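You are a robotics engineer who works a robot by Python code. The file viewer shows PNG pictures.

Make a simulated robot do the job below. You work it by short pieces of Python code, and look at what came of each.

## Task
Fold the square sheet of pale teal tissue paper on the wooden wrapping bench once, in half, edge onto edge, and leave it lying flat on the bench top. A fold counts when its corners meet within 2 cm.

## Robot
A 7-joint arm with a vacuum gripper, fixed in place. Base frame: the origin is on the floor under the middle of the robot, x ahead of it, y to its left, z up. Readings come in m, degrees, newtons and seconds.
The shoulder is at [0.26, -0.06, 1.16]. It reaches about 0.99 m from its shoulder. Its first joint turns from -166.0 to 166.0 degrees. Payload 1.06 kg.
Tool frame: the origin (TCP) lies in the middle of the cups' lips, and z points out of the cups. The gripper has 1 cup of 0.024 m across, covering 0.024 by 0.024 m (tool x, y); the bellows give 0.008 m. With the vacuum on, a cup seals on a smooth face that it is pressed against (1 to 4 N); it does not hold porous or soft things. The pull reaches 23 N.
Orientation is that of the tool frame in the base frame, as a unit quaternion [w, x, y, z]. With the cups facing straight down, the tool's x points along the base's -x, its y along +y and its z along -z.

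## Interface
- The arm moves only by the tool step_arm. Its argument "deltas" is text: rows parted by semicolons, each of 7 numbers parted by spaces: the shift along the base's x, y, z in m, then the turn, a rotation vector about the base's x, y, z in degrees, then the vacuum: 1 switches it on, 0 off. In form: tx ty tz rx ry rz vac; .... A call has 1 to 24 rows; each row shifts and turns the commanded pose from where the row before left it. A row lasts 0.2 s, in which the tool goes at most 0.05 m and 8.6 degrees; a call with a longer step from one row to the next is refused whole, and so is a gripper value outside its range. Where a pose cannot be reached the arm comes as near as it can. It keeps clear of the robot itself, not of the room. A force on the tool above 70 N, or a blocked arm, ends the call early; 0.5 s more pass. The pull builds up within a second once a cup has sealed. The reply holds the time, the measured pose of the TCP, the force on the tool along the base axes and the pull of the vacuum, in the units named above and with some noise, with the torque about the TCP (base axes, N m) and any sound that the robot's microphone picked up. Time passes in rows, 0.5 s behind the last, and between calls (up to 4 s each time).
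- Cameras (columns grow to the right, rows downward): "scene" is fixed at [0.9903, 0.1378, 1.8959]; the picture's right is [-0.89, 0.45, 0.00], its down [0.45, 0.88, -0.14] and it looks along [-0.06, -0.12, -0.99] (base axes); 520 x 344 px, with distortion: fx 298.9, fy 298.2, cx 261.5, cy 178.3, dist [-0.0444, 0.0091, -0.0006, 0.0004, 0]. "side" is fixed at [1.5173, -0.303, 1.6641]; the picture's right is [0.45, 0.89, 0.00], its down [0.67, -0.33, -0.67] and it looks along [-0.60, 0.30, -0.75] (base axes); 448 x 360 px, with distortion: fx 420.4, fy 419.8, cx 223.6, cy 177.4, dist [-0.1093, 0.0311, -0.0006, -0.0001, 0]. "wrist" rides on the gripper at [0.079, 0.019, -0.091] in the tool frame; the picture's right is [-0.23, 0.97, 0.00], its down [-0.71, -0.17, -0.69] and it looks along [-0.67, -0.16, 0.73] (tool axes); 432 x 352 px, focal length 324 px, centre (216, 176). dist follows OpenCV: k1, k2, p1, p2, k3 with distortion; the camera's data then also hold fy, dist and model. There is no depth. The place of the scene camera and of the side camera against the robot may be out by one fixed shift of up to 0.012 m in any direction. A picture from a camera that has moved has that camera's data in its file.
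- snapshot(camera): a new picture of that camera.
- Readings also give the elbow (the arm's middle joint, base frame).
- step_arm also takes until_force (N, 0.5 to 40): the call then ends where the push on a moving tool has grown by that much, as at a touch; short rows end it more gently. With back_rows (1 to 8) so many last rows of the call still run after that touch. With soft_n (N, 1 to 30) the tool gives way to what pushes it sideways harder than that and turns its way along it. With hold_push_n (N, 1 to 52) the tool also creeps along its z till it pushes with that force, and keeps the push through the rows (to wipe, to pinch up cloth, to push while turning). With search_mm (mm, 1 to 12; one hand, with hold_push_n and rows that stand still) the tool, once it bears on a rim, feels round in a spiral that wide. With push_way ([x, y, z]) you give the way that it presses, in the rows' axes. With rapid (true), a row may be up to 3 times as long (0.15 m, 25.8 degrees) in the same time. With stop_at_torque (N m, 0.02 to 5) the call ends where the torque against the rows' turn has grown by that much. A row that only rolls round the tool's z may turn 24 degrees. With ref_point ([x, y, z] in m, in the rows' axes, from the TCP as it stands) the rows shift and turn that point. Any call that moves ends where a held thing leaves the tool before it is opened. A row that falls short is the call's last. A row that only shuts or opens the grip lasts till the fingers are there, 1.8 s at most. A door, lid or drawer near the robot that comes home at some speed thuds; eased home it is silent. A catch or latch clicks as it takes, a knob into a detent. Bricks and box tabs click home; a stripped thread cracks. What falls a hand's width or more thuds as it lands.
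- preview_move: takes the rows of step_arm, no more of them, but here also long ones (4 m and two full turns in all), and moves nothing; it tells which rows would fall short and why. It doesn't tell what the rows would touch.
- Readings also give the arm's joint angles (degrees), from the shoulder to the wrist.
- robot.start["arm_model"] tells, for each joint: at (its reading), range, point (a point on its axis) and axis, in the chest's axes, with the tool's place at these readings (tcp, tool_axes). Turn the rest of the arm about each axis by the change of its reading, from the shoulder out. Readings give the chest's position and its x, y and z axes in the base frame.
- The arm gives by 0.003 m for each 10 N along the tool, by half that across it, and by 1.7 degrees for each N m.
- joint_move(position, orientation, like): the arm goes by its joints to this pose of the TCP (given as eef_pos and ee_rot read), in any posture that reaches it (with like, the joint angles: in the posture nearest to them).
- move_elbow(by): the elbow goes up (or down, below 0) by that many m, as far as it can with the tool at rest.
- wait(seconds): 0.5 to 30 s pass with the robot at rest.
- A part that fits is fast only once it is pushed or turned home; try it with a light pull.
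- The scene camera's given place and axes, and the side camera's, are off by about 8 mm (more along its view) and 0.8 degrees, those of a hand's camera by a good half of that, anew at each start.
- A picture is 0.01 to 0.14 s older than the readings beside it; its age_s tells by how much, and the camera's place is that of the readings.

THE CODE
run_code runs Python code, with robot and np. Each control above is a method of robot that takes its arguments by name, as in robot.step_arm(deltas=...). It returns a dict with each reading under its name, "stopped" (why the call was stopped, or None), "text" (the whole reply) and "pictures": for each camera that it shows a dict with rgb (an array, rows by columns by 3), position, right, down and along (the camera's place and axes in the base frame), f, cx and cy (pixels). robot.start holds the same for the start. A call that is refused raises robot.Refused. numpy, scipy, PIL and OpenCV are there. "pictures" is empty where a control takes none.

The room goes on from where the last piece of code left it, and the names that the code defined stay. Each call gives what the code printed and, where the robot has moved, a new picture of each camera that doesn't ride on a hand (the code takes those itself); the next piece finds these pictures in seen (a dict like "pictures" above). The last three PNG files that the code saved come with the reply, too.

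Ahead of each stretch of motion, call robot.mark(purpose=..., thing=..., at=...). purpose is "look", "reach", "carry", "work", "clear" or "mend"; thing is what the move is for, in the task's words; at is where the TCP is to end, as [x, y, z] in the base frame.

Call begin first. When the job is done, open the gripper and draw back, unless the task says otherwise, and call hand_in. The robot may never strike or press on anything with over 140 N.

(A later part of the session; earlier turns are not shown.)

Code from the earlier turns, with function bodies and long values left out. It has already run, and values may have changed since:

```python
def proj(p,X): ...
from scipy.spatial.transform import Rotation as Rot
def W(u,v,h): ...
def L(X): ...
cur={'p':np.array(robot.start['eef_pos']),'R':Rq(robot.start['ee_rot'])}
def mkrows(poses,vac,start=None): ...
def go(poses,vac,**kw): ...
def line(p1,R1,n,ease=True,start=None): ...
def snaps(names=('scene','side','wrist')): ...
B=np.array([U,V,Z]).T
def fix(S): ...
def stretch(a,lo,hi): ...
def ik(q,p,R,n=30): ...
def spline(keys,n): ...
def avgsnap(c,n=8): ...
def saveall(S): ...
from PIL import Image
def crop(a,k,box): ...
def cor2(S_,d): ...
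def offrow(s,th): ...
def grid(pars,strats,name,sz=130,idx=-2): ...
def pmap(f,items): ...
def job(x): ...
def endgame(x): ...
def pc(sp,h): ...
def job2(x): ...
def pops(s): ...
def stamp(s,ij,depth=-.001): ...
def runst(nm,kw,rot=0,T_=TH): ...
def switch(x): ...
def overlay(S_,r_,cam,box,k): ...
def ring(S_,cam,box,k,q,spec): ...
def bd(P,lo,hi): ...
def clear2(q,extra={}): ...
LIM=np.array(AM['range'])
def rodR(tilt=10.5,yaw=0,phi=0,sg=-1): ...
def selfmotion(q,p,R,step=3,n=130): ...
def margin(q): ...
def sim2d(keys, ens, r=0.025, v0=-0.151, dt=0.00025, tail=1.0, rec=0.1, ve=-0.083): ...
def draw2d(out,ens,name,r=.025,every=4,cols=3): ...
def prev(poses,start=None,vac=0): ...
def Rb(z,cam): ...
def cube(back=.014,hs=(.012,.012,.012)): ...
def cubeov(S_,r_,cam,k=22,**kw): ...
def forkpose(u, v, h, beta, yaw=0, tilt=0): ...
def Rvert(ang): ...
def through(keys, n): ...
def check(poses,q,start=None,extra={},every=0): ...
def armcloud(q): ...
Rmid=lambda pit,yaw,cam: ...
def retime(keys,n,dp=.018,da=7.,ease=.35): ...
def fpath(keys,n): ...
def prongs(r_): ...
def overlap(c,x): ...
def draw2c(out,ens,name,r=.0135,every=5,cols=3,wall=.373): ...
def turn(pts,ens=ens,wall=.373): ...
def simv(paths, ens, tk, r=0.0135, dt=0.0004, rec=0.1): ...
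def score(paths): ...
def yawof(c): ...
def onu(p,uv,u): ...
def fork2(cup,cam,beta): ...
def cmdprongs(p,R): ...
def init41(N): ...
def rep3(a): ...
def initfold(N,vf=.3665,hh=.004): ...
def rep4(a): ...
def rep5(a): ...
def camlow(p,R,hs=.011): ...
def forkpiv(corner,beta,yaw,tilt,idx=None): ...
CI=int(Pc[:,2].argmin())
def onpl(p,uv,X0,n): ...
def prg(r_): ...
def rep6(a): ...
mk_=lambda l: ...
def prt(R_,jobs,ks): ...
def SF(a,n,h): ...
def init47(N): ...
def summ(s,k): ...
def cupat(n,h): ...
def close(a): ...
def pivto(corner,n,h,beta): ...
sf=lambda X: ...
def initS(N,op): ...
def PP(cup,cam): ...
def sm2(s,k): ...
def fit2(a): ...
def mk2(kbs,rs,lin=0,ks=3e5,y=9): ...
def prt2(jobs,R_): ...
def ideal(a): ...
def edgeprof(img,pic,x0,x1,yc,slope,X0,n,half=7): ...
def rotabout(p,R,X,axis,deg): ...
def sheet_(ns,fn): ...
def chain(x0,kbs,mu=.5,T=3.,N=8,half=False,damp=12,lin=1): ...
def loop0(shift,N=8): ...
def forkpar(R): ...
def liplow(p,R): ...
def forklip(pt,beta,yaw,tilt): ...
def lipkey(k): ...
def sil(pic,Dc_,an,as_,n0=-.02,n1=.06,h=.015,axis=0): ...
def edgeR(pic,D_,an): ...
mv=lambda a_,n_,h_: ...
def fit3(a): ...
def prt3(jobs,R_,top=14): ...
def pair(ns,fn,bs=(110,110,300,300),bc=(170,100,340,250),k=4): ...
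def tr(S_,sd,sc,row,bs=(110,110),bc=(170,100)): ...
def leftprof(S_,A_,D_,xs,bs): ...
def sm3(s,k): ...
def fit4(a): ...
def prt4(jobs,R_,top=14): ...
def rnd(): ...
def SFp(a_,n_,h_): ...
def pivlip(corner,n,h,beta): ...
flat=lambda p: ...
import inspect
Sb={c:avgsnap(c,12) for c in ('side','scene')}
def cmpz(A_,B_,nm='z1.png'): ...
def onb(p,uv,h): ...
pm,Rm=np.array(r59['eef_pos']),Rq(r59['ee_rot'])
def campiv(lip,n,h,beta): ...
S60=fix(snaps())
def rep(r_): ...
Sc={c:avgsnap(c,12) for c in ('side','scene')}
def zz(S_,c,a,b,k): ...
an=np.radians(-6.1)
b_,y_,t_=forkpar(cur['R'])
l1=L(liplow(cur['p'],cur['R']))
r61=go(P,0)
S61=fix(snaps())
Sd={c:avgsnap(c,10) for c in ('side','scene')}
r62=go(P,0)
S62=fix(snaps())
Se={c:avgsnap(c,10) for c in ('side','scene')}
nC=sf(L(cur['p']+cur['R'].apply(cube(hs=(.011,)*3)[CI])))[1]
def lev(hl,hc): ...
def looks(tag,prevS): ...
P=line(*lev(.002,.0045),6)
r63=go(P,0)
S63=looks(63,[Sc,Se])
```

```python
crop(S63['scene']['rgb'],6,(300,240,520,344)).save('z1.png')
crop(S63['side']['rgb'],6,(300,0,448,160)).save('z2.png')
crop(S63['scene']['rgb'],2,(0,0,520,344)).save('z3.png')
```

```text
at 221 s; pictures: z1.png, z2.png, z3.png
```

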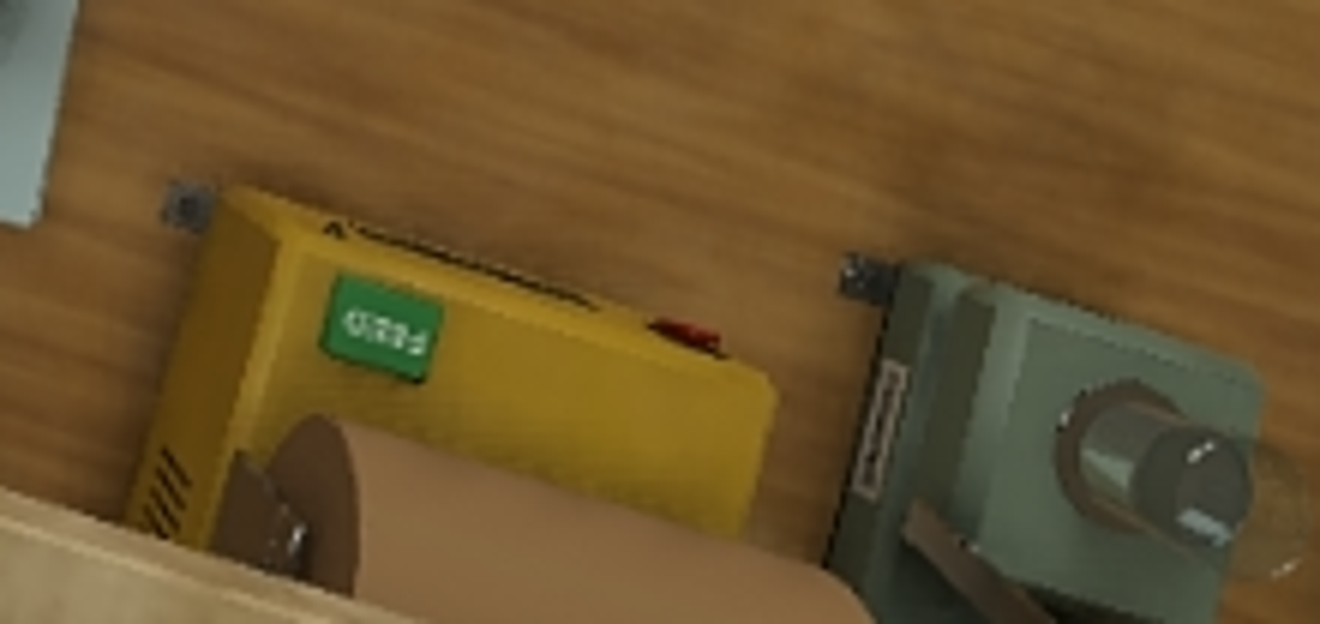

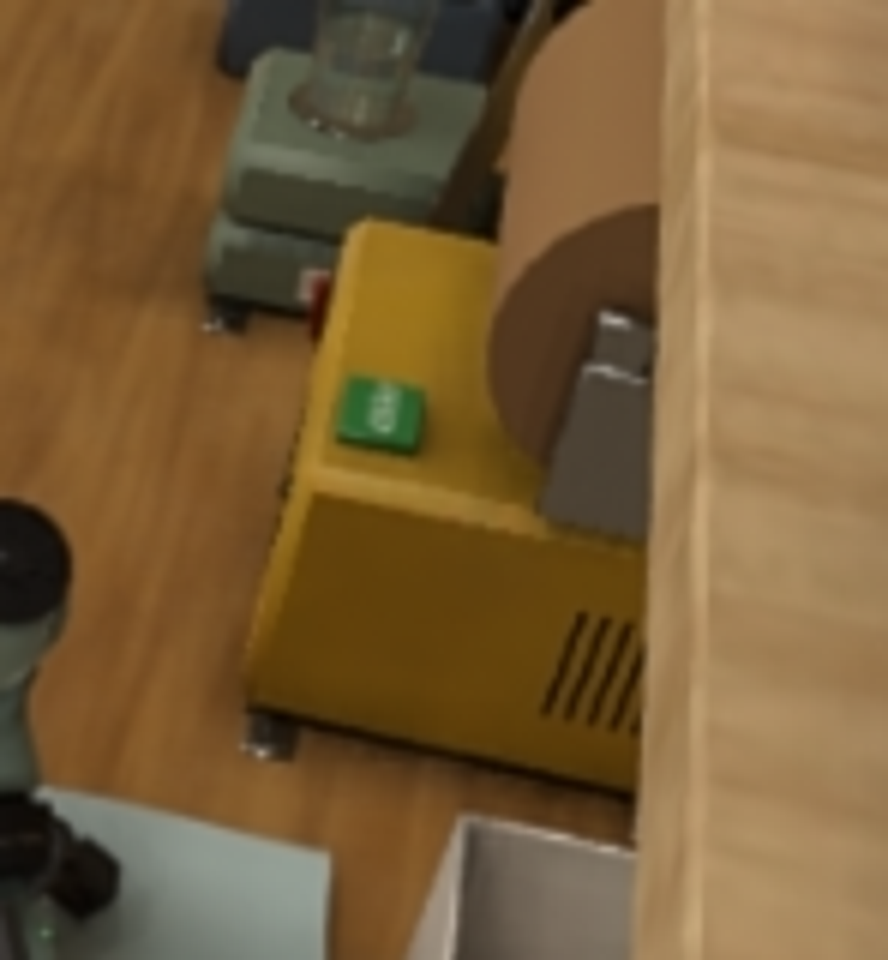

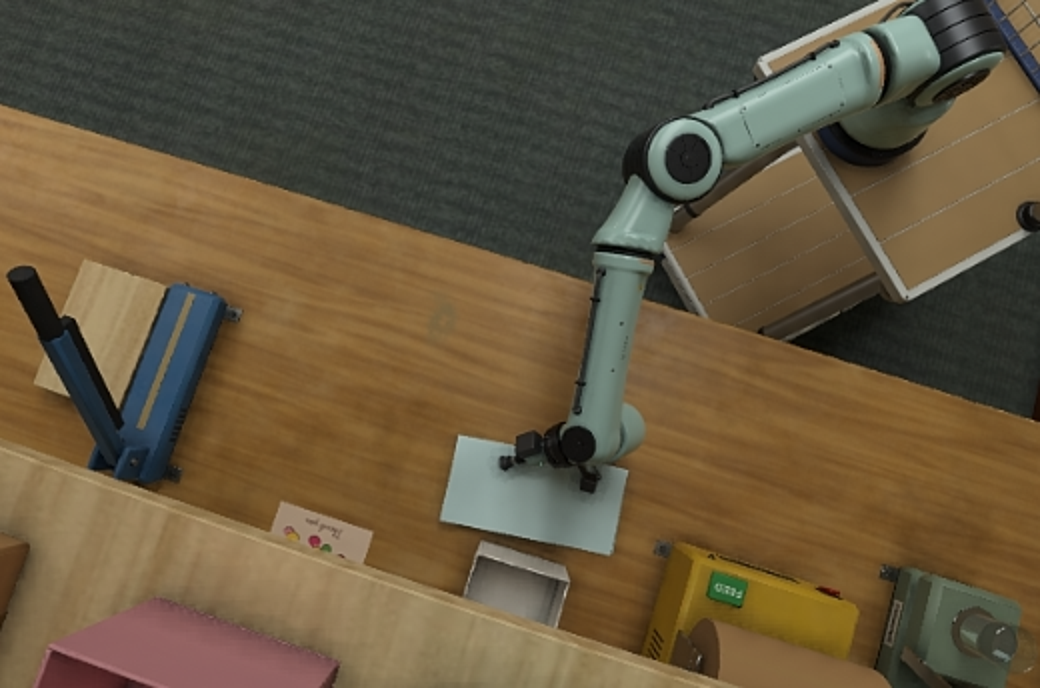

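```python
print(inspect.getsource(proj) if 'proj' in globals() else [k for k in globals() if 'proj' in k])
cand=[]
for k,v in list(globals().items()):
    if isinstance(v,dict):
        w=None
        if 'wrist' in v and isinstance(v['wrist'],dict) and 'rgb' in v['wrist']: w=v['wrist']
        elif isinstance(v.get('pictures',None),dict) and 'wrist' in v['pictures']: w=v['pictures']['wrist']
        if w is not None:
            for pt in ((.31,.36,.01),(.42,.29,.01)):
                d=(W(*pt)-np.array(w['position']))@Rm(w)
                if d[2]>0 and abs(d[0]/d[2])<.68 and abs(d[1]/d[2])<.56: cand.append((k,w));print(k,pt,L(np.array(w['position'])).round(3),(324*d[:2]/d[2]+[216,176]).round());break
print(len(cand))
```

```text
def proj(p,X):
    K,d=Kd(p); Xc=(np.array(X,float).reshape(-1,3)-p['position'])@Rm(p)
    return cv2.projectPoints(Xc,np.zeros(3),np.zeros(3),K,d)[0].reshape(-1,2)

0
at 221 s; pictures: none, as the robot has not moved
```

```python
Sg={c:avgsnap(c,16) for c in ('side','scene')}
a=stretch(Sg['side']['rgb'],0,150);crop(a,14,(330,95,412,145)).save('z1.png')
a=stretch(Sg['scene']['rgb'],0,170);crop(a,14,(312,260,390,332)).save('z2.png')
a=stretch(Sg['side']['rgb'],0,150);crop(a,16,(320,25,380,70)).save('z3.png')
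```

```text
at 221 s; pictures: z1.png, z2.png, z3.png
```

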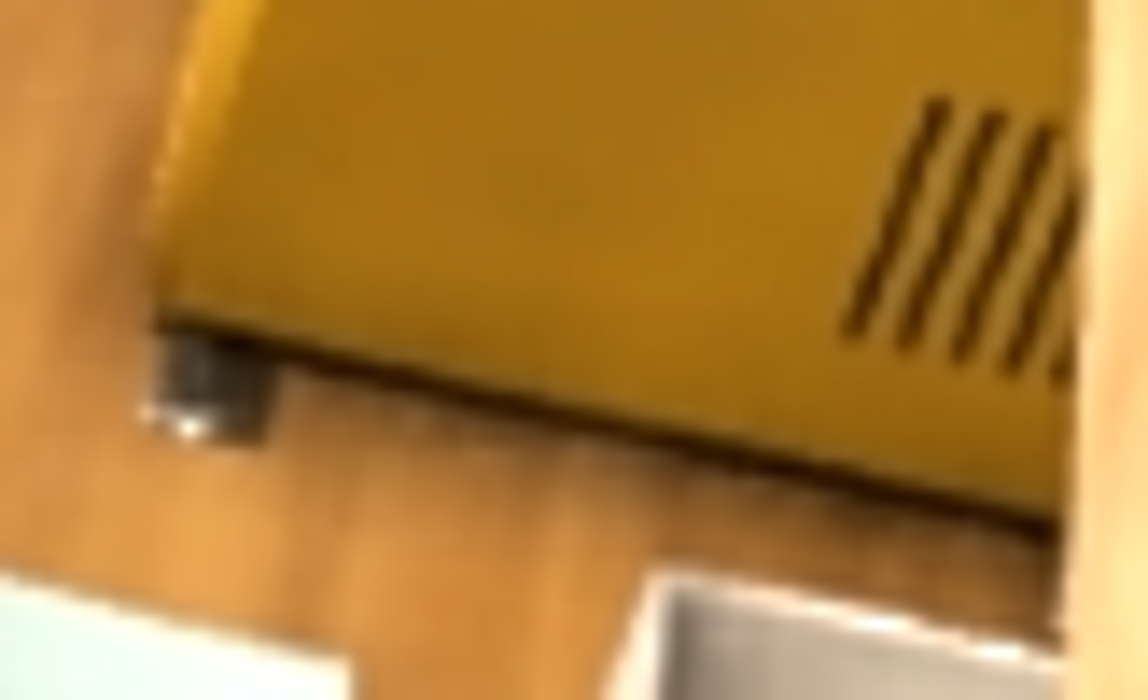

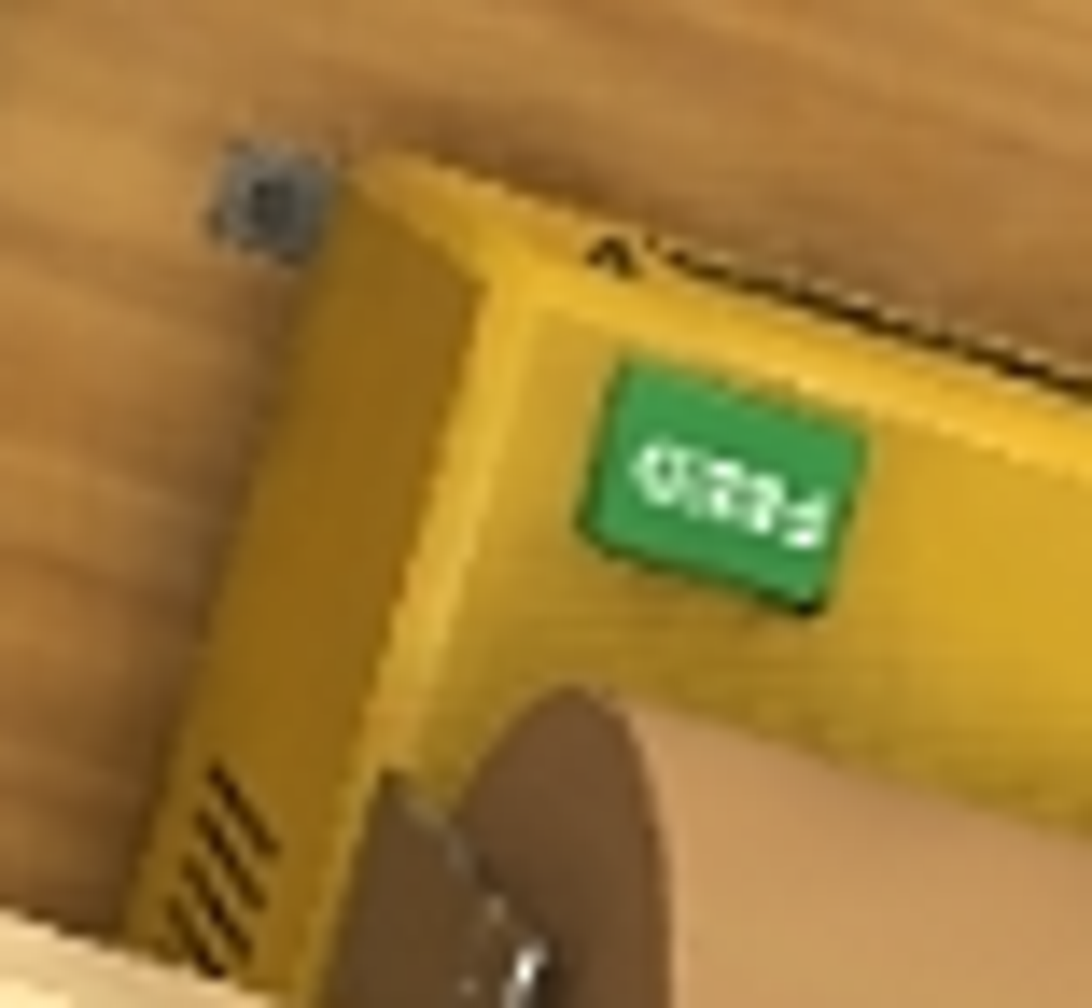

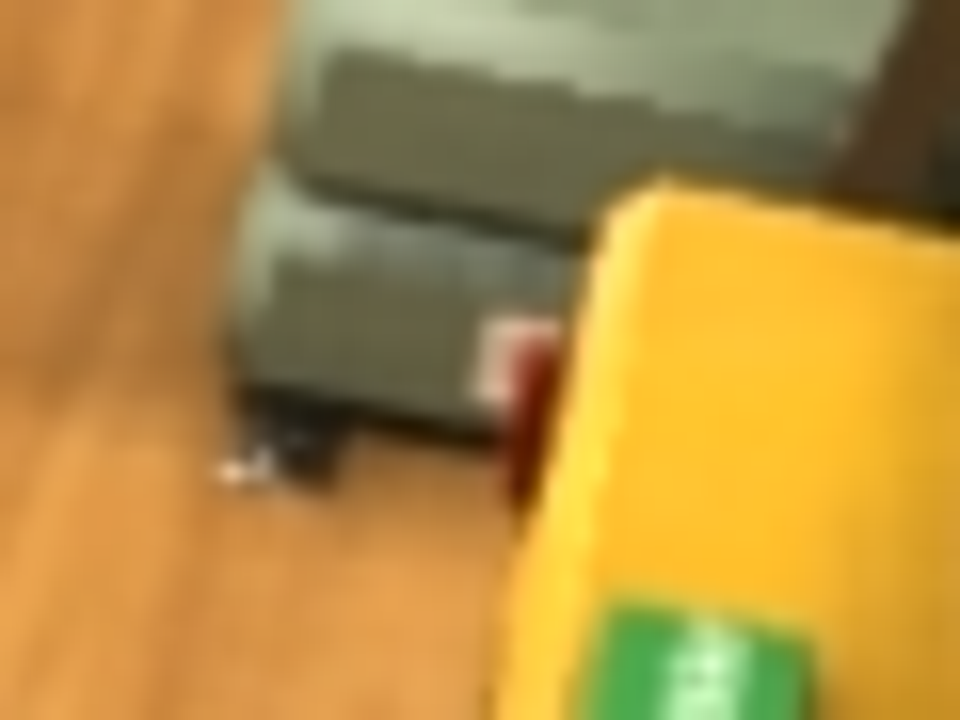

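```python
from scipy.ndimage import map_coordinates
def samp(p,Xs):
    uv=proj(p,np.array([W(*x) for x in Xs]));im=np.asarray(p['rgb'],float)
    return np.stack([map_coordinates(im[...,c],[uv[:,1],uv[:,0]],order=3) for c in range(3)],1)
def cross(x,y,lev):
    i=np.where((y[:-1]-lev)*(y[1:]-lev)<=0)[0]
    return np.nan if len(i)==0 else x[i[0]]+(lev-y[i[0]])/(y[i[0]+1]-y[i[0]])*(x[i[0]+1]-x[i[0]])
def ends(S_,ns=np.arange(.004,.14,.0083)):
    out={}
    for side,a0,sg in (('L',0,1),('R',.281,-1)):
        res=[]
        for n in ns:
            t=np.linspace(.016,-.016,65);c=samp(S_['scene'],[SFp(a0+sg*x,n,.005) for x in t]);g=c[:,1]-c[:,0]+.5*(c[:,2]-c[:,0]);ts=cross(t,g,(g[:8].mean()+g[-8:].mean())/2)
            Xs=SFp(a0+sg*ts,n,.005);o=L(np.array(S_['scene']['position']));d=(o-Xs)/(o-Xs)[2]
            hh=np.linspace(.04,-.012,105) if side=='L' else np.linspace(-.01,.045,111);c=samp(S_['side'],[Xs+d*(h-.005) for h in hh]);g=c[:,1]-c[:,0]+.5*(c[:,2]-c[:,0])
            if side=='L':
                top=cross(hh,c[:,1],c[:20,1].mean()-32);bot=cross(hh[::-1],g[::-1],(g[-6:].mean()+15)/2);res.append((top,bot,ts))
            else: res.append((cross(hh[::-1],g[::-1],(g[-6:].mean()+15)/2),np.nan,ts))
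        out[side]=np.array(res)*1e3
    return out
np.set_printoptions(linewidth=200,suppress=True)
print('n   ',(np.arange(.004,.14,.0083)*1e3).round())
EN={}
for nm,S_,fr in ((58,Sb,(-.067,.3605,-4.05)),(60,Sc,(-.0632,.3625,-6.1)),(61,Sd,(-.0632,.3625,-6.1)),(62,Se,(-.0632,.3625,-6.1)),(63,S63,(-.0632,.3625,-6.1))):
    Dc=np.array([*fr[:2],0]);an=np.radians(fr[2]);ea=np.array([np.cos(an),np.sin(an),0]);en_=np.array([-np.sin(an),np.cos(an),0])
    e=EN[nm]=ends(S_);print(nm);print(' Ltop',e['L'][:,0].round(1));print(' Lbot',e['L'][:,1].round(1));print(' Rtop',e['R'][:,0].round(1));print(' off',e['L'][::4,2].round(1),e['R'][::4,2].round(1))
```

```text
n    [  4.  12.  21.  29.  37.  46.  54.  62.  70.  79.  87.  95. 104. 112. 120. 128. 137.]
58
 Ltop [ 9.8 12.6 13.8 15.1 15.5 16.1 15.4 15.  14.1 14.1 13.9 14.  14.  13.5 13.  13.2 12.6]
 Lbot [ 5.2  2.5  0.3  0.2 -0.1 -0.7 -0.8 -0.9 -0.7 -1.2 -1.4 -0.9 -0.3 -0.2 -0.9 -0.9  1.3]
 Rtop [ nan  nan  nan 13.7 13.4 12.7 11.8 10.1  8.3  5.8  3.7  2.   0.8 -0.1 -0.1 -0.7 -2.4]
 off [ 0.5  0.2 -0.1 -0.7 -0.7] [-2.1 -1.8 -1.3  0.7  1.3]
60
 Ltop [ 8.8 11.7 14.1 14.4 15.6 15.4 15.1 14.5 13.7 13.3 13.  13.  12.9 12.8 12.8 12.3 11.3]
 Lbot [ 5.5  1.9  0.  -0.3 -0.1 -0.7 -0.8 -0.7 -1.  -1.2 -1.4 -1.3 -0.9 -0.6 -0.5 -0.6  0.6]
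 Rtop [30.5  6.6  6.1  7.5  8.   7.7  7.1  6.9  6.7  5.7  5.2  4.4  3.6  2.9  2.4  1.8 -0. ]
 off [ 0.1 -0.  -0.1 -0.4 -0.7] [-0.5 -0.9 -0.6 -0.4  0.6]
61
 Ltop [ 8.8 12.  14.5 14.4 15.7 15.6 15.2 14.5 13.6 13.4 13.1 13.3 12.9 12.9 12.7 12.4 11. ]
 Lbot [ 6.1  2.7  0.3 -0.1 -0.3 -0.8 -0.8 -0.8 -1.1 -1.3 -1.4 -1.1 -0.7 -0.6 -0.6 -0.5  0.2]
 Rtop [30.6 15.4 14.3 16.  16.6 17.2 16.8 16.4 15.8 15.3 14.6 13.6 13.1 11.9 11.1  9.9  8.2]
 off [ 0.  -0.1  0.  -0.4 -0.6] [-1.1 -1.9 -1.8 -1.4 -1.3]
62
 Ltop [ 8.9 11.1 13.4 15.1 15.2 16.1 15.4 14.3 13.9 13.6 13.2 12.6 12.2 12.  12.3 12.2 11.6]
 Lbot [ 6.6  3.1  0.7  0.1 -0.4 -0.7 -1.  -1.1 -1.2 -1.5 -1.3 -1.2 -0.6 -0.3 -0.1 -0.2 -0.4]
 Rtop [29.4 16.  15.3 15.4 14.9 14.4 13.3 12.5 11.5 10.3  8.8  7.1  6.1  5.2  4.4  3.3  2.2]
 off [-0.9 -0.9 -0.6 -0.5 -0.5] [0.5 0.9 1.  0.6 1.2]
63
 Ltop [10.2 15.  17.2 19.  20.7 21.3 21.9 22.2 21.9 21.3 20.6 20.9 21.8 22.3 22.6 22.4 23.5]
 Lbot [ 6.3  2.3 -0.  -0.3 -0.4 -0.7 -0.9 -0.7 -0.8 -0.7 -0.8 -0.5  0.3  0.9  0.8  0.7  1.6]
 Rtop [31.1 19.7 17.5 17.6 17.3 16.7 15.5 14.7 13.3 12.5 10.7  9.5  8.   6.9  6.1  5.2  5. ]
 off [-0.6 -0.5 -0.6 -1.2 -1.7] [-0.1  0.4  0.5  0.3  1.3]
at 221 s; pictures: none, as the robot has not moved
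```

```python
ims=[]
names_=[k for k in globals() if k[0]=='S' and k[1:].isdigit() and isinstance(globals()[k],dict) and 'wrist' in globals()[k]]
names_.sort(key=lambda k:int(k[1:]));print(names_)
from PIL import ImageDraw
def sheetof(ns,c,box=None,k=1,cols=4):
    ims=[]
    for n in ns:
        a=np.asarray(globals()[n][c]['rgb']).astype(np.uint8);im=Image.fromarray(a) if box is None else crop(a,k,box);ImageDraw.Draw(im).text((4,4),n,fill=(255,255,0));ims.append(np.array(im))
    while len(ims)%cols: ims.append(ims[0]*0)
    return Image.fromarray(np.vstack([np.hstack(ims[i:i+cols]) for i in range(0,len(ims),cols)]))
sheetof(names_[-32:-16],'wrist').save('z1.png');sheetof(names_[-16:],'wrist').save('z2.png')
sheetof(names_[-20:],'side',(250,120,370,250),3,5).save('z3.png')
```

```text
['S1', 'S2', 'S3', 'S4', 'S5', 'S6', 'S7', 'S8', 'S9', 'S10', 'S11', 'S12', 'S13', 'S14', 'S15', 'S16', 'S17', 'S18', 'S19', 'S20', 'S21', 'S22', 'S23', 'S24', 'S25', 'S26', 'S27', 'S28', 'S30', 'S31', 'S32', 'S33', 'S34', 'S36', 'S38', 'S39', 'S40', 'S41', 'S42', 'S43', 'S44', 'S45', 'S46', 'S47', 'S48', 'S49', 'S50', 'S51', 'S53', 'S54', 'S55', 'S56', 'S57', 'S58', 'S60', 'S61', 'S62', 'S63']
at 221 s; pictures: z1.png, z2.png, z3.png
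```

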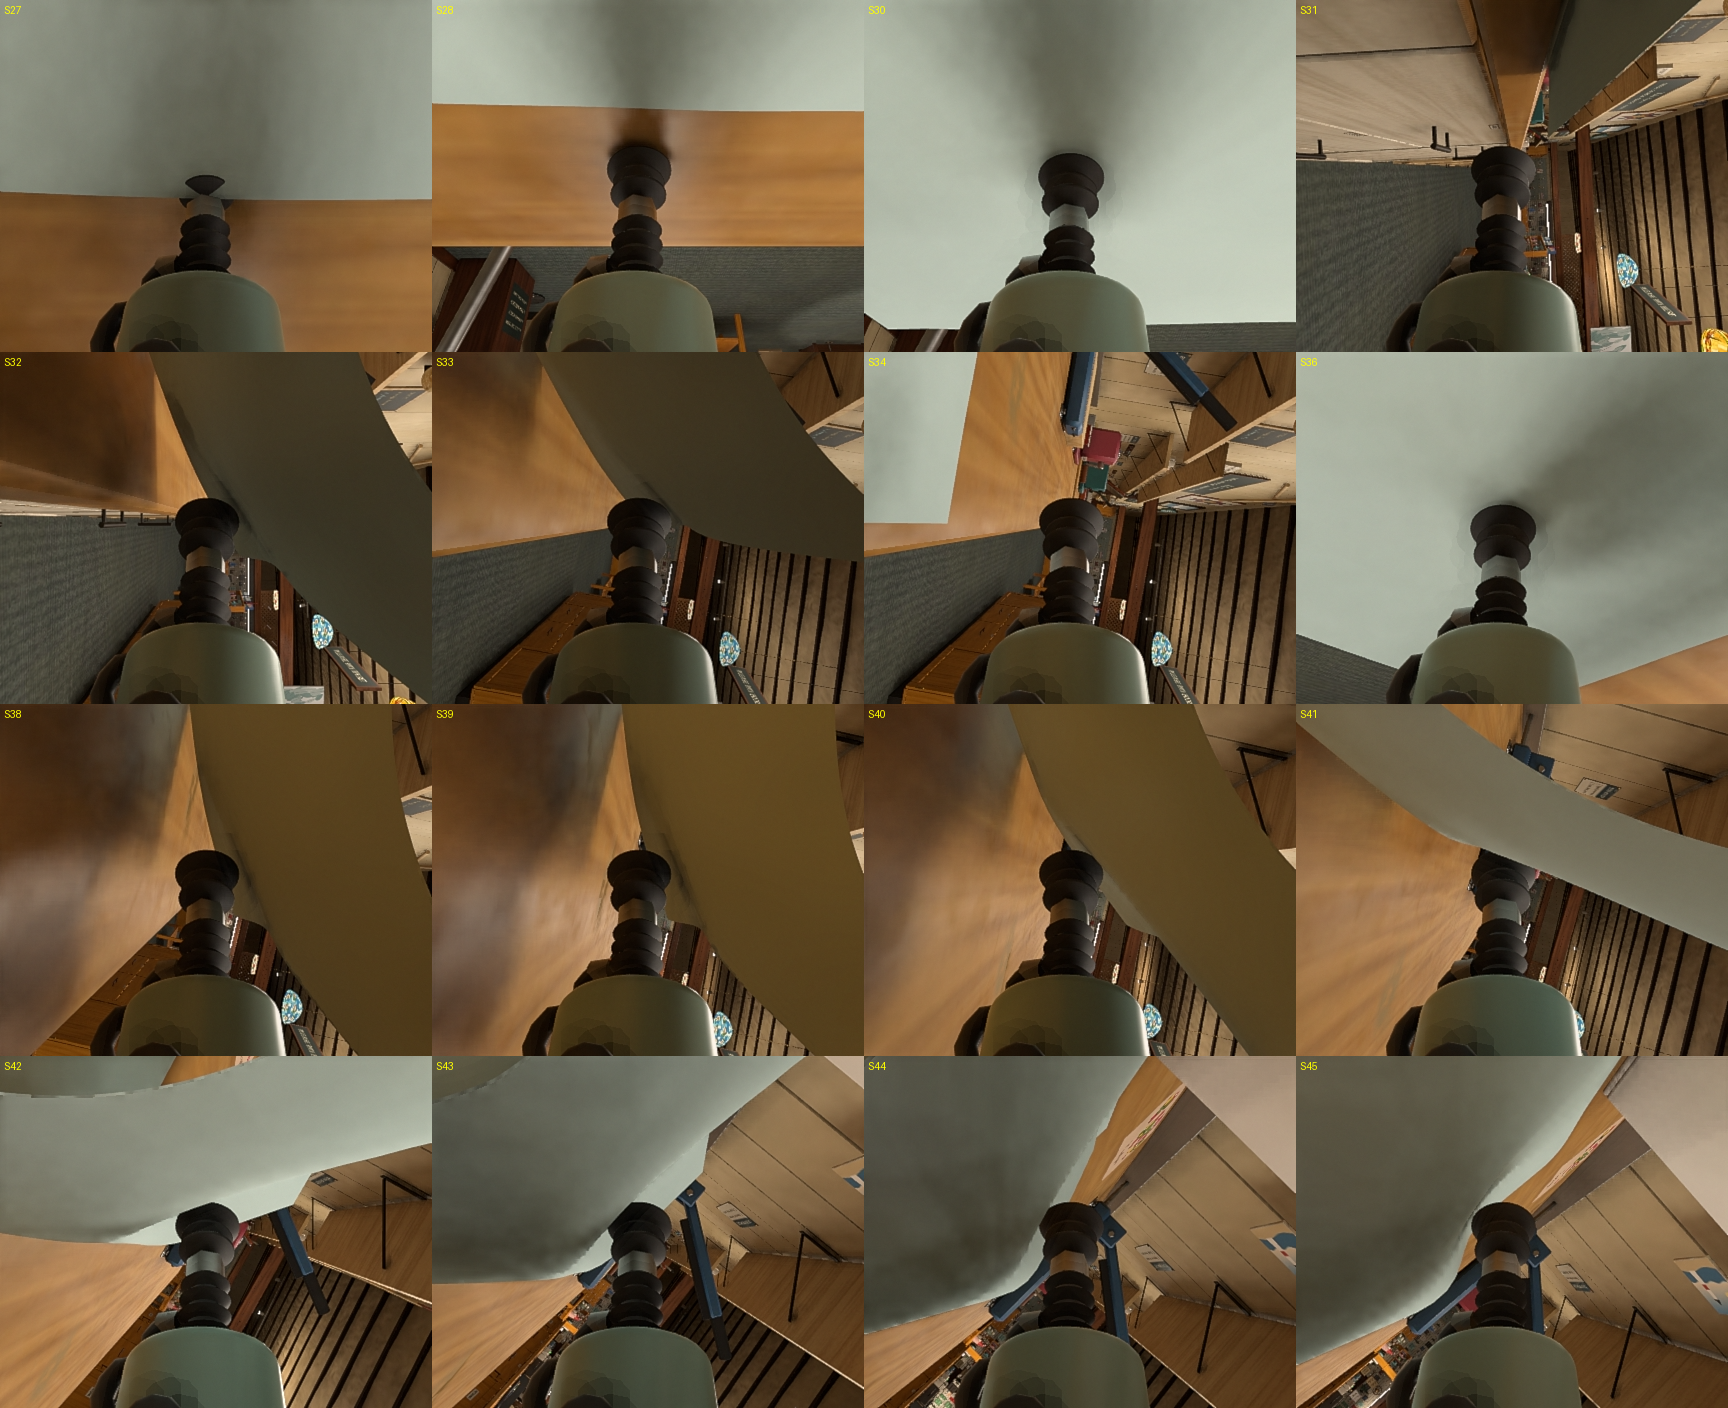

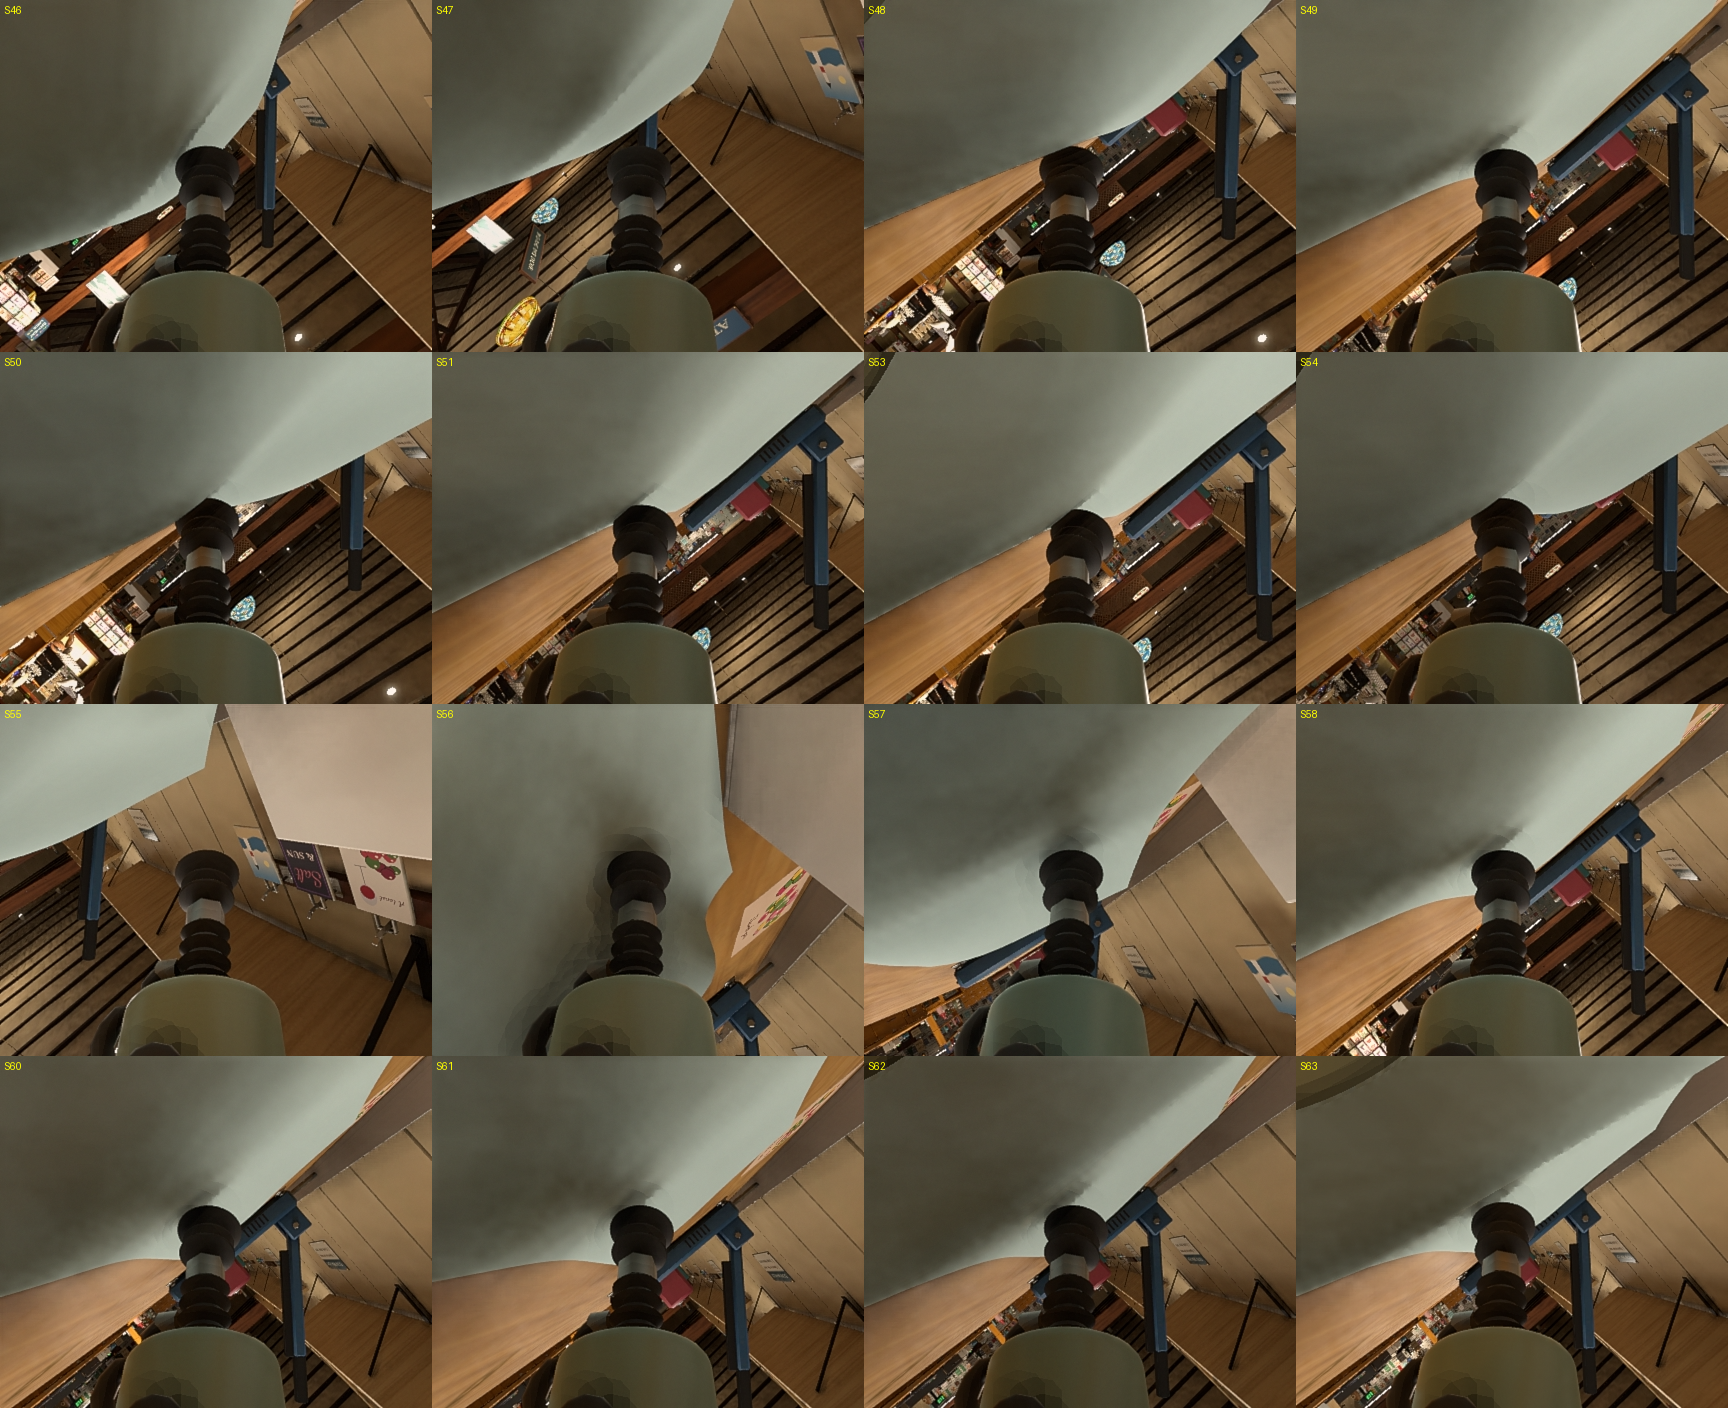

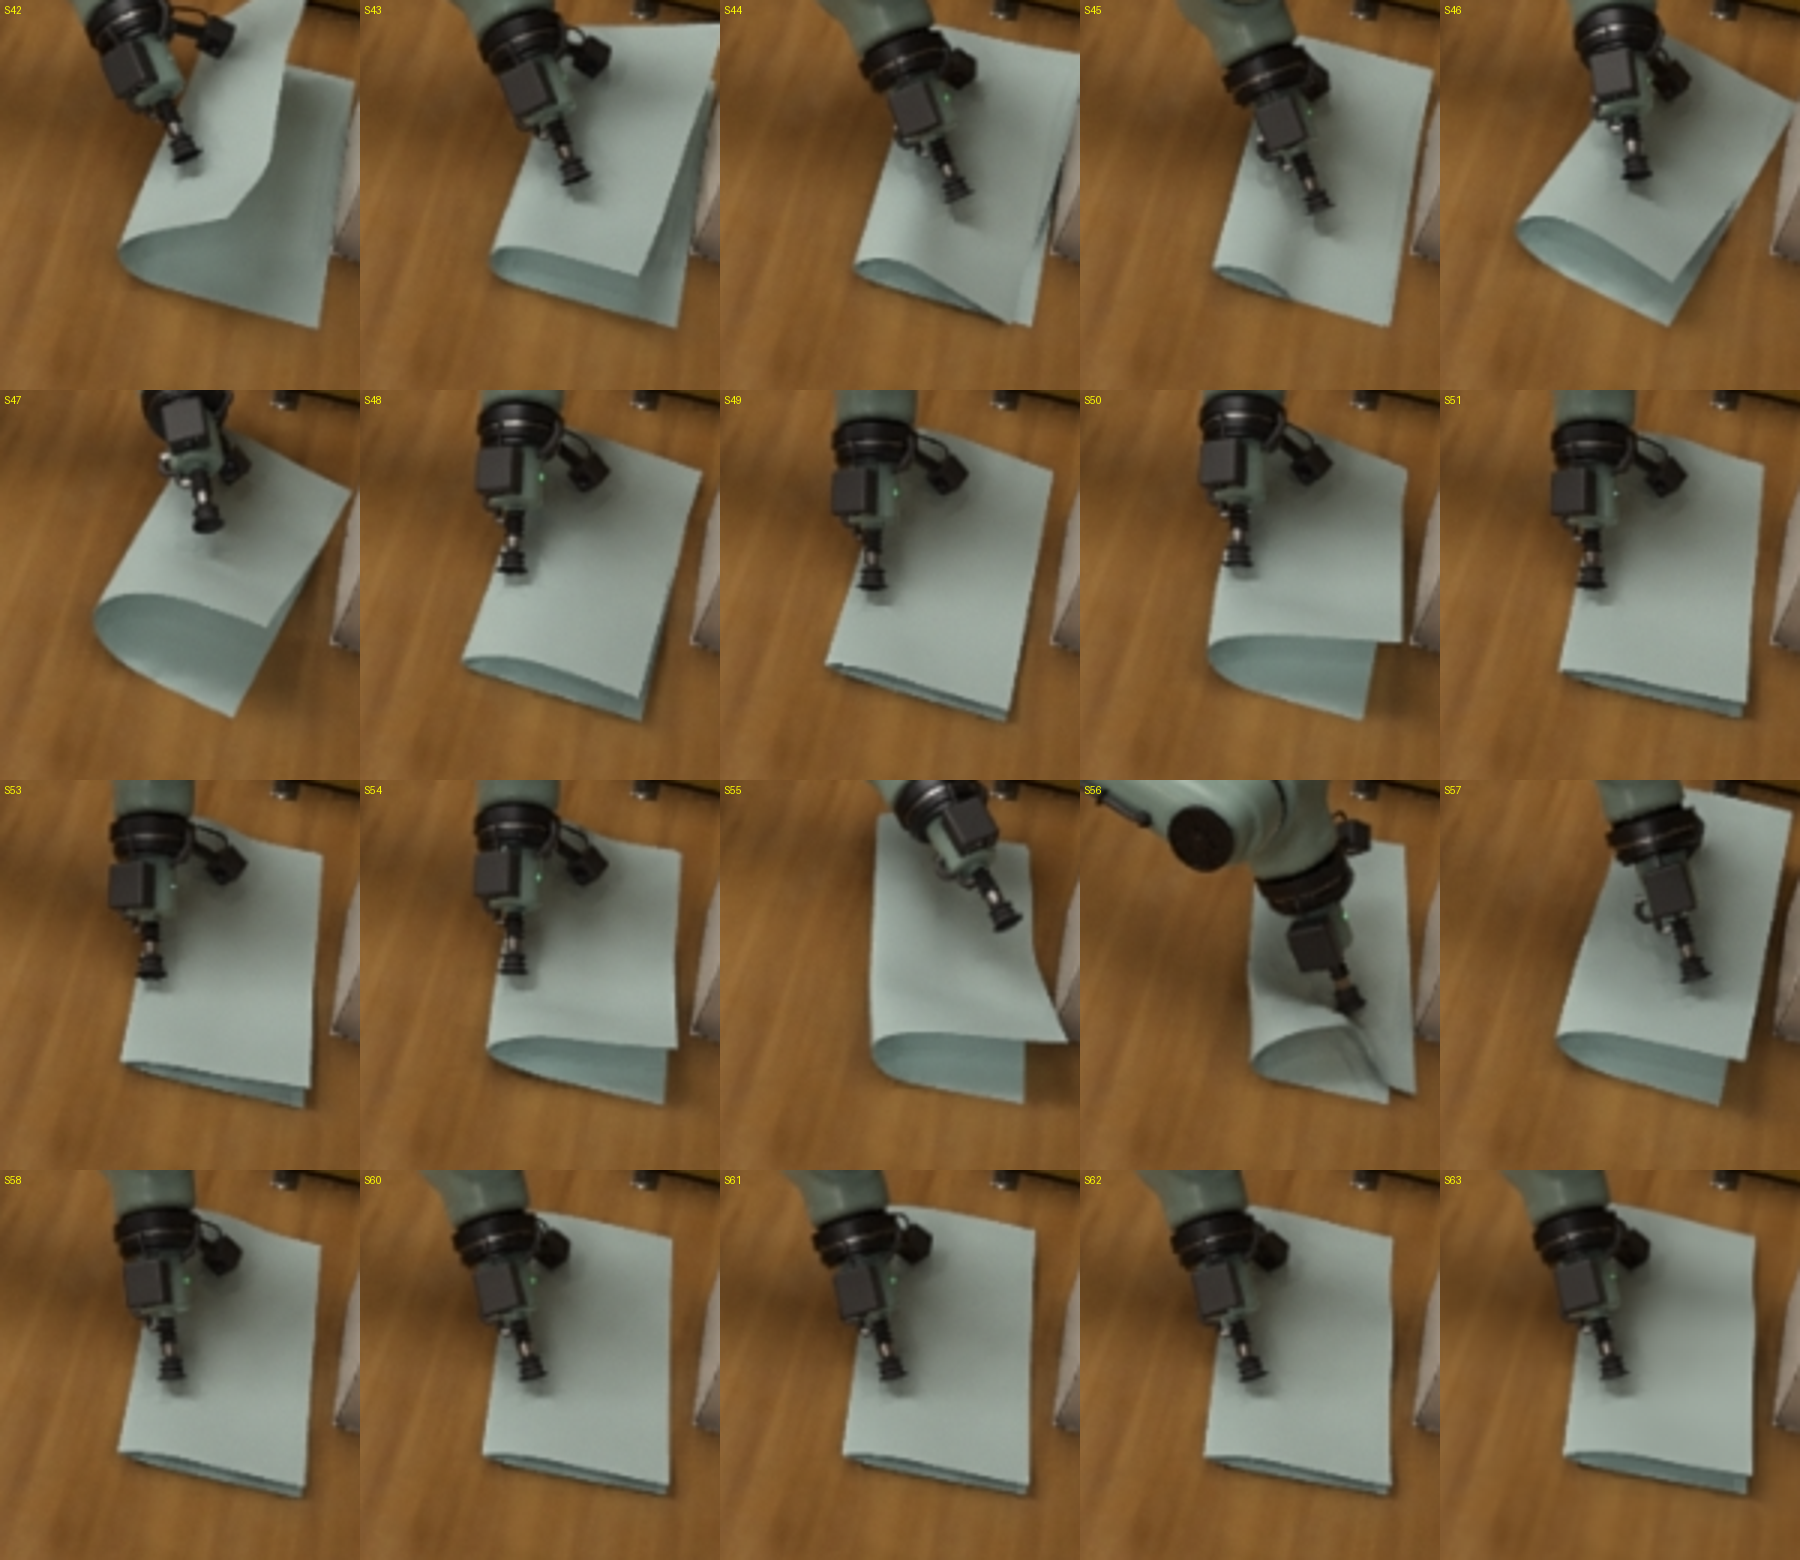

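```python
print(LIM, np.linalg.det(B));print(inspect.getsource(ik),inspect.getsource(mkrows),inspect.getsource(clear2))
def Raec(az,el,chi):
    # az: heading of tool z in the bench frame (deg from +u toward +v); el: below horizontal; chi: rim angle of the lowest point in the tool frame
    a,e,c=np.radians([az,el,chi]);z=B@np.array([np.cos(a)*np.cos(e),np.sin(a)*np.cos(e),-np.sin(e)]);d=B@np.array([-np.cos(a)*np.sin(e),-np.sin(a)*np.sin(e),-np.cos(e)]);t=np.cross(z,d)
    return Rot.from_matrix(np.array([np.cos(c)*d-np.sin(c)*t,np.sin(c)*d+np.cos(c)*t,z]).T)
def aec(R):
    z=R.apply([0,0,1.])@B;d=R.inv().apply([0,0,-1.]);return np.degrees([np.arctan2(z[1],z[0]),np.arcsin(-z[2]),np.arctan2(d[1],d[0])])
def rollpath(keys,n,pt,sub=10,r=.012):
    # keys: t, az, el, chi, lip height ; rolls without slip
    K=spline(keys,n*sub);out=[];pt=np.array(pt,float);prv=np.array(keys[0][1:]);pts=[]
    for i,k in enumerate(K):
        R=Raec(*(k[:3]+prv[:3])/2);c=np.radians((k[2]+prv[2])/2);tg=R.apply([-np.sin(c),np.cos(c),0])@B;pt=pt+tg*r*np.radians(k[2]-prv[2]);pt[2]=k[3];prv=k
        if i%sub==sub-1:
            R=Raec(*k[:3]);c=np.radians(k[2]);out.append((W(*pt)-R.apply([.012*np.cos(c),.012*np.sin(c),0]),R));pts.append(pt.copy())
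    return out,np.array(pts)
a0_=aec(cur['R']);print(a0_,np.degrees((Raec(*a0_)*cur['R'].inv()).magnitude()))
l2=L(liplow(cur['p'],cur['R']));q63=np.array(r63['joint angles'])
for dchi in (-150,150):
    P,pts=rollpath([(0,*a0_,l2[2]),(1,84,55,a0_[2],-.0015),(3,84,55,a0_[2]+dchi,-.0015)],24,l2)
    print(dchi,sf(pts[-1]));check(P,q63,every=4)
```

```text
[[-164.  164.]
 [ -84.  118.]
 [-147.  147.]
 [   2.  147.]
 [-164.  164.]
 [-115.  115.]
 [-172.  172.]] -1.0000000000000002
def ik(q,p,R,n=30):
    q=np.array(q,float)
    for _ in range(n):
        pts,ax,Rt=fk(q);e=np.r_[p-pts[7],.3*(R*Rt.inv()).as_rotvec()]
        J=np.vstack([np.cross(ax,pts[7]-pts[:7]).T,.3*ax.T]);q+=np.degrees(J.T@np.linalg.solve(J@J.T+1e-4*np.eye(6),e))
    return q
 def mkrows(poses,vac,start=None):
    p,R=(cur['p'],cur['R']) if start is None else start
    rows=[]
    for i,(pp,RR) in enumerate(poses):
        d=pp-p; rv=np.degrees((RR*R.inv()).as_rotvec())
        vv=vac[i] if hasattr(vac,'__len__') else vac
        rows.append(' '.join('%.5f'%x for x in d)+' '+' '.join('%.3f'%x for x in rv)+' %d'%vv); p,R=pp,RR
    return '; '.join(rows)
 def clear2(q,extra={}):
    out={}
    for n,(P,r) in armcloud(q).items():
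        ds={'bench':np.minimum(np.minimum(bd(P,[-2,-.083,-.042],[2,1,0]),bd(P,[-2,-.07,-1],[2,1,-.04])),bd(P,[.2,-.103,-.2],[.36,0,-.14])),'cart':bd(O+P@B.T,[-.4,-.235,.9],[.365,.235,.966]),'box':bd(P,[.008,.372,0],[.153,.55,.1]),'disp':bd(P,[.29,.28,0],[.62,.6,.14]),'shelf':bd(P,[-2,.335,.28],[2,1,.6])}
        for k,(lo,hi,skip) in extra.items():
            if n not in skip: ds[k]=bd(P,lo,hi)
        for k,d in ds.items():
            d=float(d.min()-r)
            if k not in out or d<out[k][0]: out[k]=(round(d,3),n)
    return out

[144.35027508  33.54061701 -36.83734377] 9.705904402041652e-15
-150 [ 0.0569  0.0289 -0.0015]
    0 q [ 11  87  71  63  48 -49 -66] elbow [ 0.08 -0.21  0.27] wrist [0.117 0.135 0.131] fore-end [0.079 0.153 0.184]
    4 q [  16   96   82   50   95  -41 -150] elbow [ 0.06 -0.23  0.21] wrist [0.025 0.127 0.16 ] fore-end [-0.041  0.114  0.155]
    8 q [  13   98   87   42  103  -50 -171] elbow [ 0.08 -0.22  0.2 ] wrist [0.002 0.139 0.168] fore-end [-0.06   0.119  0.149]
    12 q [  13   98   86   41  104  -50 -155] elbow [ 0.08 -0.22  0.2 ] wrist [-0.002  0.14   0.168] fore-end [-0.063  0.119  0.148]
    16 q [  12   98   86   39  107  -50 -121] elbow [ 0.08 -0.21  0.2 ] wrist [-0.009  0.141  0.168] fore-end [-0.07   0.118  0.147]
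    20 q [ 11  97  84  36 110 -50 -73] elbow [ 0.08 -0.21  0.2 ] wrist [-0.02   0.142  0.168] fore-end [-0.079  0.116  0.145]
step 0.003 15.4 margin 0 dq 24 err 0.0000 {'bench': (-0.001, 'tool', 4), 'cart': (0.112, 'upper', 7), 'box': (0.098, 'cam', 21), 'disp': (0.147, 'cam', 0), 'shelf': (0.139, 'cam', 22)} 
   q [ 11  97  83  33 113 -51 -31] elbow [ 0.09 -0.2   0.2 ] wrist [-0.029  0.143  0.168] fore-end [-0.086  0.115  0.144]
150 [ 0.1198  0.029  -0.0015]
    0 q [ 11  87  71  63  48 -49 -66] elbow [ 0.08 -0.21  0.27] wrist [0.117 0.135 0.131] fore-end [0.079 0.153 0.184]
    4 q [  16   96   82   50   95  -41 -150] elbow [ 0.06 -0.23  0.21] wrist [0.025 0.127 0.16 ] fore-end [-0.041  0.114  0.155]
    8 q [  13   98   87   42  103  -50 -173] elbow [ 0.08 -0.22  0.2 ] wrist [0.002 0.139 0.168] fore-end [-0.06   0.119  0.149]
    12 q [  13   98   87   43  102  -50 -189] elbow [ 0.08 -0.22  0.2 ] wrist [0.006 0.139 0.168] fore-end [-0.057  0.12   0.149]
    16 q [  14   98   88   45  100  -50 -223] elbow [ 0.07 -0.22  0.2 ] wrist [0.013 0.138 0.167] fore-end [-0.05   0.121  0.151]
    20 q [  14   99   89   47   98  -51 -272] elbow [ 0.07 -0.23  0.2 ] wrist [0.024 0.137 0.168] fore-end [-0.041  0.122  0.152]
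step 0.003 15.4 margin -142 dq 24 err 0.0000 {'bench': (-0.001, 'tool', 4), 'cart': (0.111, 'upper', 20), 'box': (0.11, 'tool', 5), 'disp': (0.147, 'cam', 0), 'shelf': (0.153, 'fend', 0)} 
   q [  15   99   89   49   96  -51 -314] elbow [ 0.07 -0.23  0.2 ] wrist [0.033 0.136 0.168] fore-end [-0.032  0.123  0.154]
at 221 s; pictures: none, as the robot has not moved
```

```python
keys=[(0,*a0_,l2[2]),(2.5,142,38,-39,-.0015),(8,126,50,-62,-.003),(16,99,56,-135,-.0038),(24,86,56,-205,-.004),(42,84,56,-352,-.004)]
PR,ptsR=rollpath(keys,44,l2)
print([sf(x)[:2] for x in ptsR[3::4]])
q=check(PR[:24],q63,every=4);q=check(PR[24:],q,start=PR[23],every=4)
print(min(camlow(*p_)[0,2] for p_ in PR[3:]));print(prev(PR[:24])['text'])
```

```text
[array([0.0878, 0.0281]), array([0.0853, 0.0252]), array([0.0803, 0.0216]), array([0.0729, 0.0184]), array([0.0659, 0.0169]), array([0.0589, 0.0163]), array([0.0522, 0.016 ]), array([0.0455, 0.0159]), array([0.0389, 0.0158]), array([0.0325, 0.0158]), array([0.0262, 0.0158])]
    0 q [  8  87  71  62  44 -58 -57] elbow [ 0.1  -0.19  0.27] wrist [0.138 0.151 0.124] fore-end [0.104 0.17  0.18 ]
    4 q [ 10  89  75  59  55 -53 -66] elbow [ 0.09 -0.2   0.26] wrist [0.111 0.148 0.142] fore-end [0.062 0.16  0.188]
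    8 q [ 13  93  82  55  68 -50 -73] elbow [ 0.07 -0.22  0.24] wrist [0.074 0.142 0.158] fore-end [0.012 0.142 0.186]
    12 q [ 15  97  89  50  77 -50 -67] elbow [ 0.07 -0.23  0.21] wrist [0.038 0.137 0.165] fore-end [-0.028  0.126  0.174]
    16 q [ 15 100  95  45  84 -53 -50] elbow [ 0.07 -0.23  0.19] wrist [0.009 0.134 0.167] fore-end [-0.056  0.117  0.162]
    20 q [ 14 101  98  41  89 -55 -31] elbow [ 0.08 -0.22  0.18] wrist [-0.012  0.132  0.167] fore-end [-0.075  0.11   0.153]
step 0.002 7.4 margin 16 dq 6 err 0.0000 {'bench': (-0.004, 'tool', 12), 'cart': (0.106, 'upper', 22), 'box': (0.104, 'cam', 17), 'disp': (0.139, 'cam', 0), 'shelf': (0.138, 'fend', 0)} 
   q [ 13 102 100  38  91 -56 -14] elbow [ 0.08 -0.22  0.18] wrist [-0.024  0.133  0.167] fore-end [-0.085  0.108  0.148]
    0 q [ 13 102 100  37  91 -56  -7] elbow [ 0.08 -0.22  0.18] wrist [-0.026  0.133  0.167] fore-end [-0.087  0.108  0.147]
    4 q [ 12 102 101  34  93 -57  22] elbow [ 0.09 -0.21  0.18] wrist [-0.035  0.133  0.167] fore-end [-0.093  0.107  0.146]
    8 q [ 11 102 101  31  94 -57  51] elbow [ 0.09 -0.21  0.18] wrist [-0.042  0.134  0.167] fore-end [-0.1    0.105  0.144]
    12 q [ 10 102 102  29  95 -58  79] elbow [ 0.09 -0.2   0.18] wrist [-0.049  0.135  0.167] fore-end [-0.105  0.104  0.143]
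    16 q [  9 102 102  26  96 -58 108] elbow [ 0.1  -0.2   0.18] wrist [-0.056  0.135  0.167] fore-end [-0.11   0.103  0.141]
step 0.002 7.9 margin 16 dq 7 err 0.0000 {'bench': (-0.004, 'tool', 0), 'cart': (0.106, 'upper', 0), 'box': (0.122, 'tool', 0), 'disp': (0.287, 'ej', 6), 'shelf': (0.158, 'cam', 0)} 
   q [  8 101 103  23  97 -58 128] elbow [ 0.1  -0.19  0.19] wrist [-0.061  0.136  0.167] fore-end [-0.114  0.102  0.141]
0.017210277123431483
every row is in reach
at 221 s; pictures: scene, side
```

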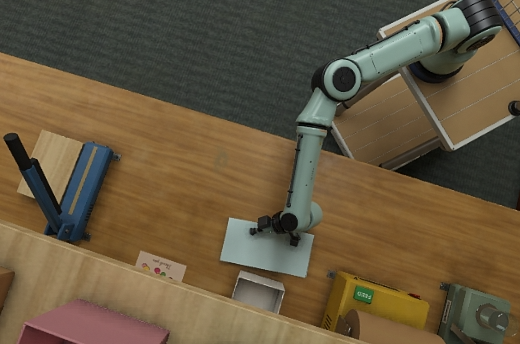

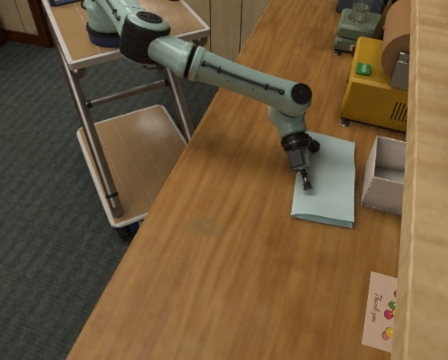

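```python
robot.mark(purpose='work',thing='fold of the tissue paper',at=[float(x) for x in PR[-1][0]])
r64=go(PR[:24],0);rep(r64);S64=fix(snaps());saveall(S64)
```

```text
t 226.0 L [-0.0179  0.2429  0.0043] z [ 0.036  0.55  -0.834] F [-0.5, -0.1, 3.2] pull 0.0 stop None q [13.1, 101.8, 100.5, 38.3, 90.3, -56.9, -13.4]
cam [array([0.0026, 0.0382, 0.1166]), array([0.0113, 0.0186, 0.1215])] lip [ 0.0582  0.0159 -0.0023] T [0.02, -0.02, 0.06]
at 226 s; pictures: scene, side, wrist.png, scene.png, side.png
```

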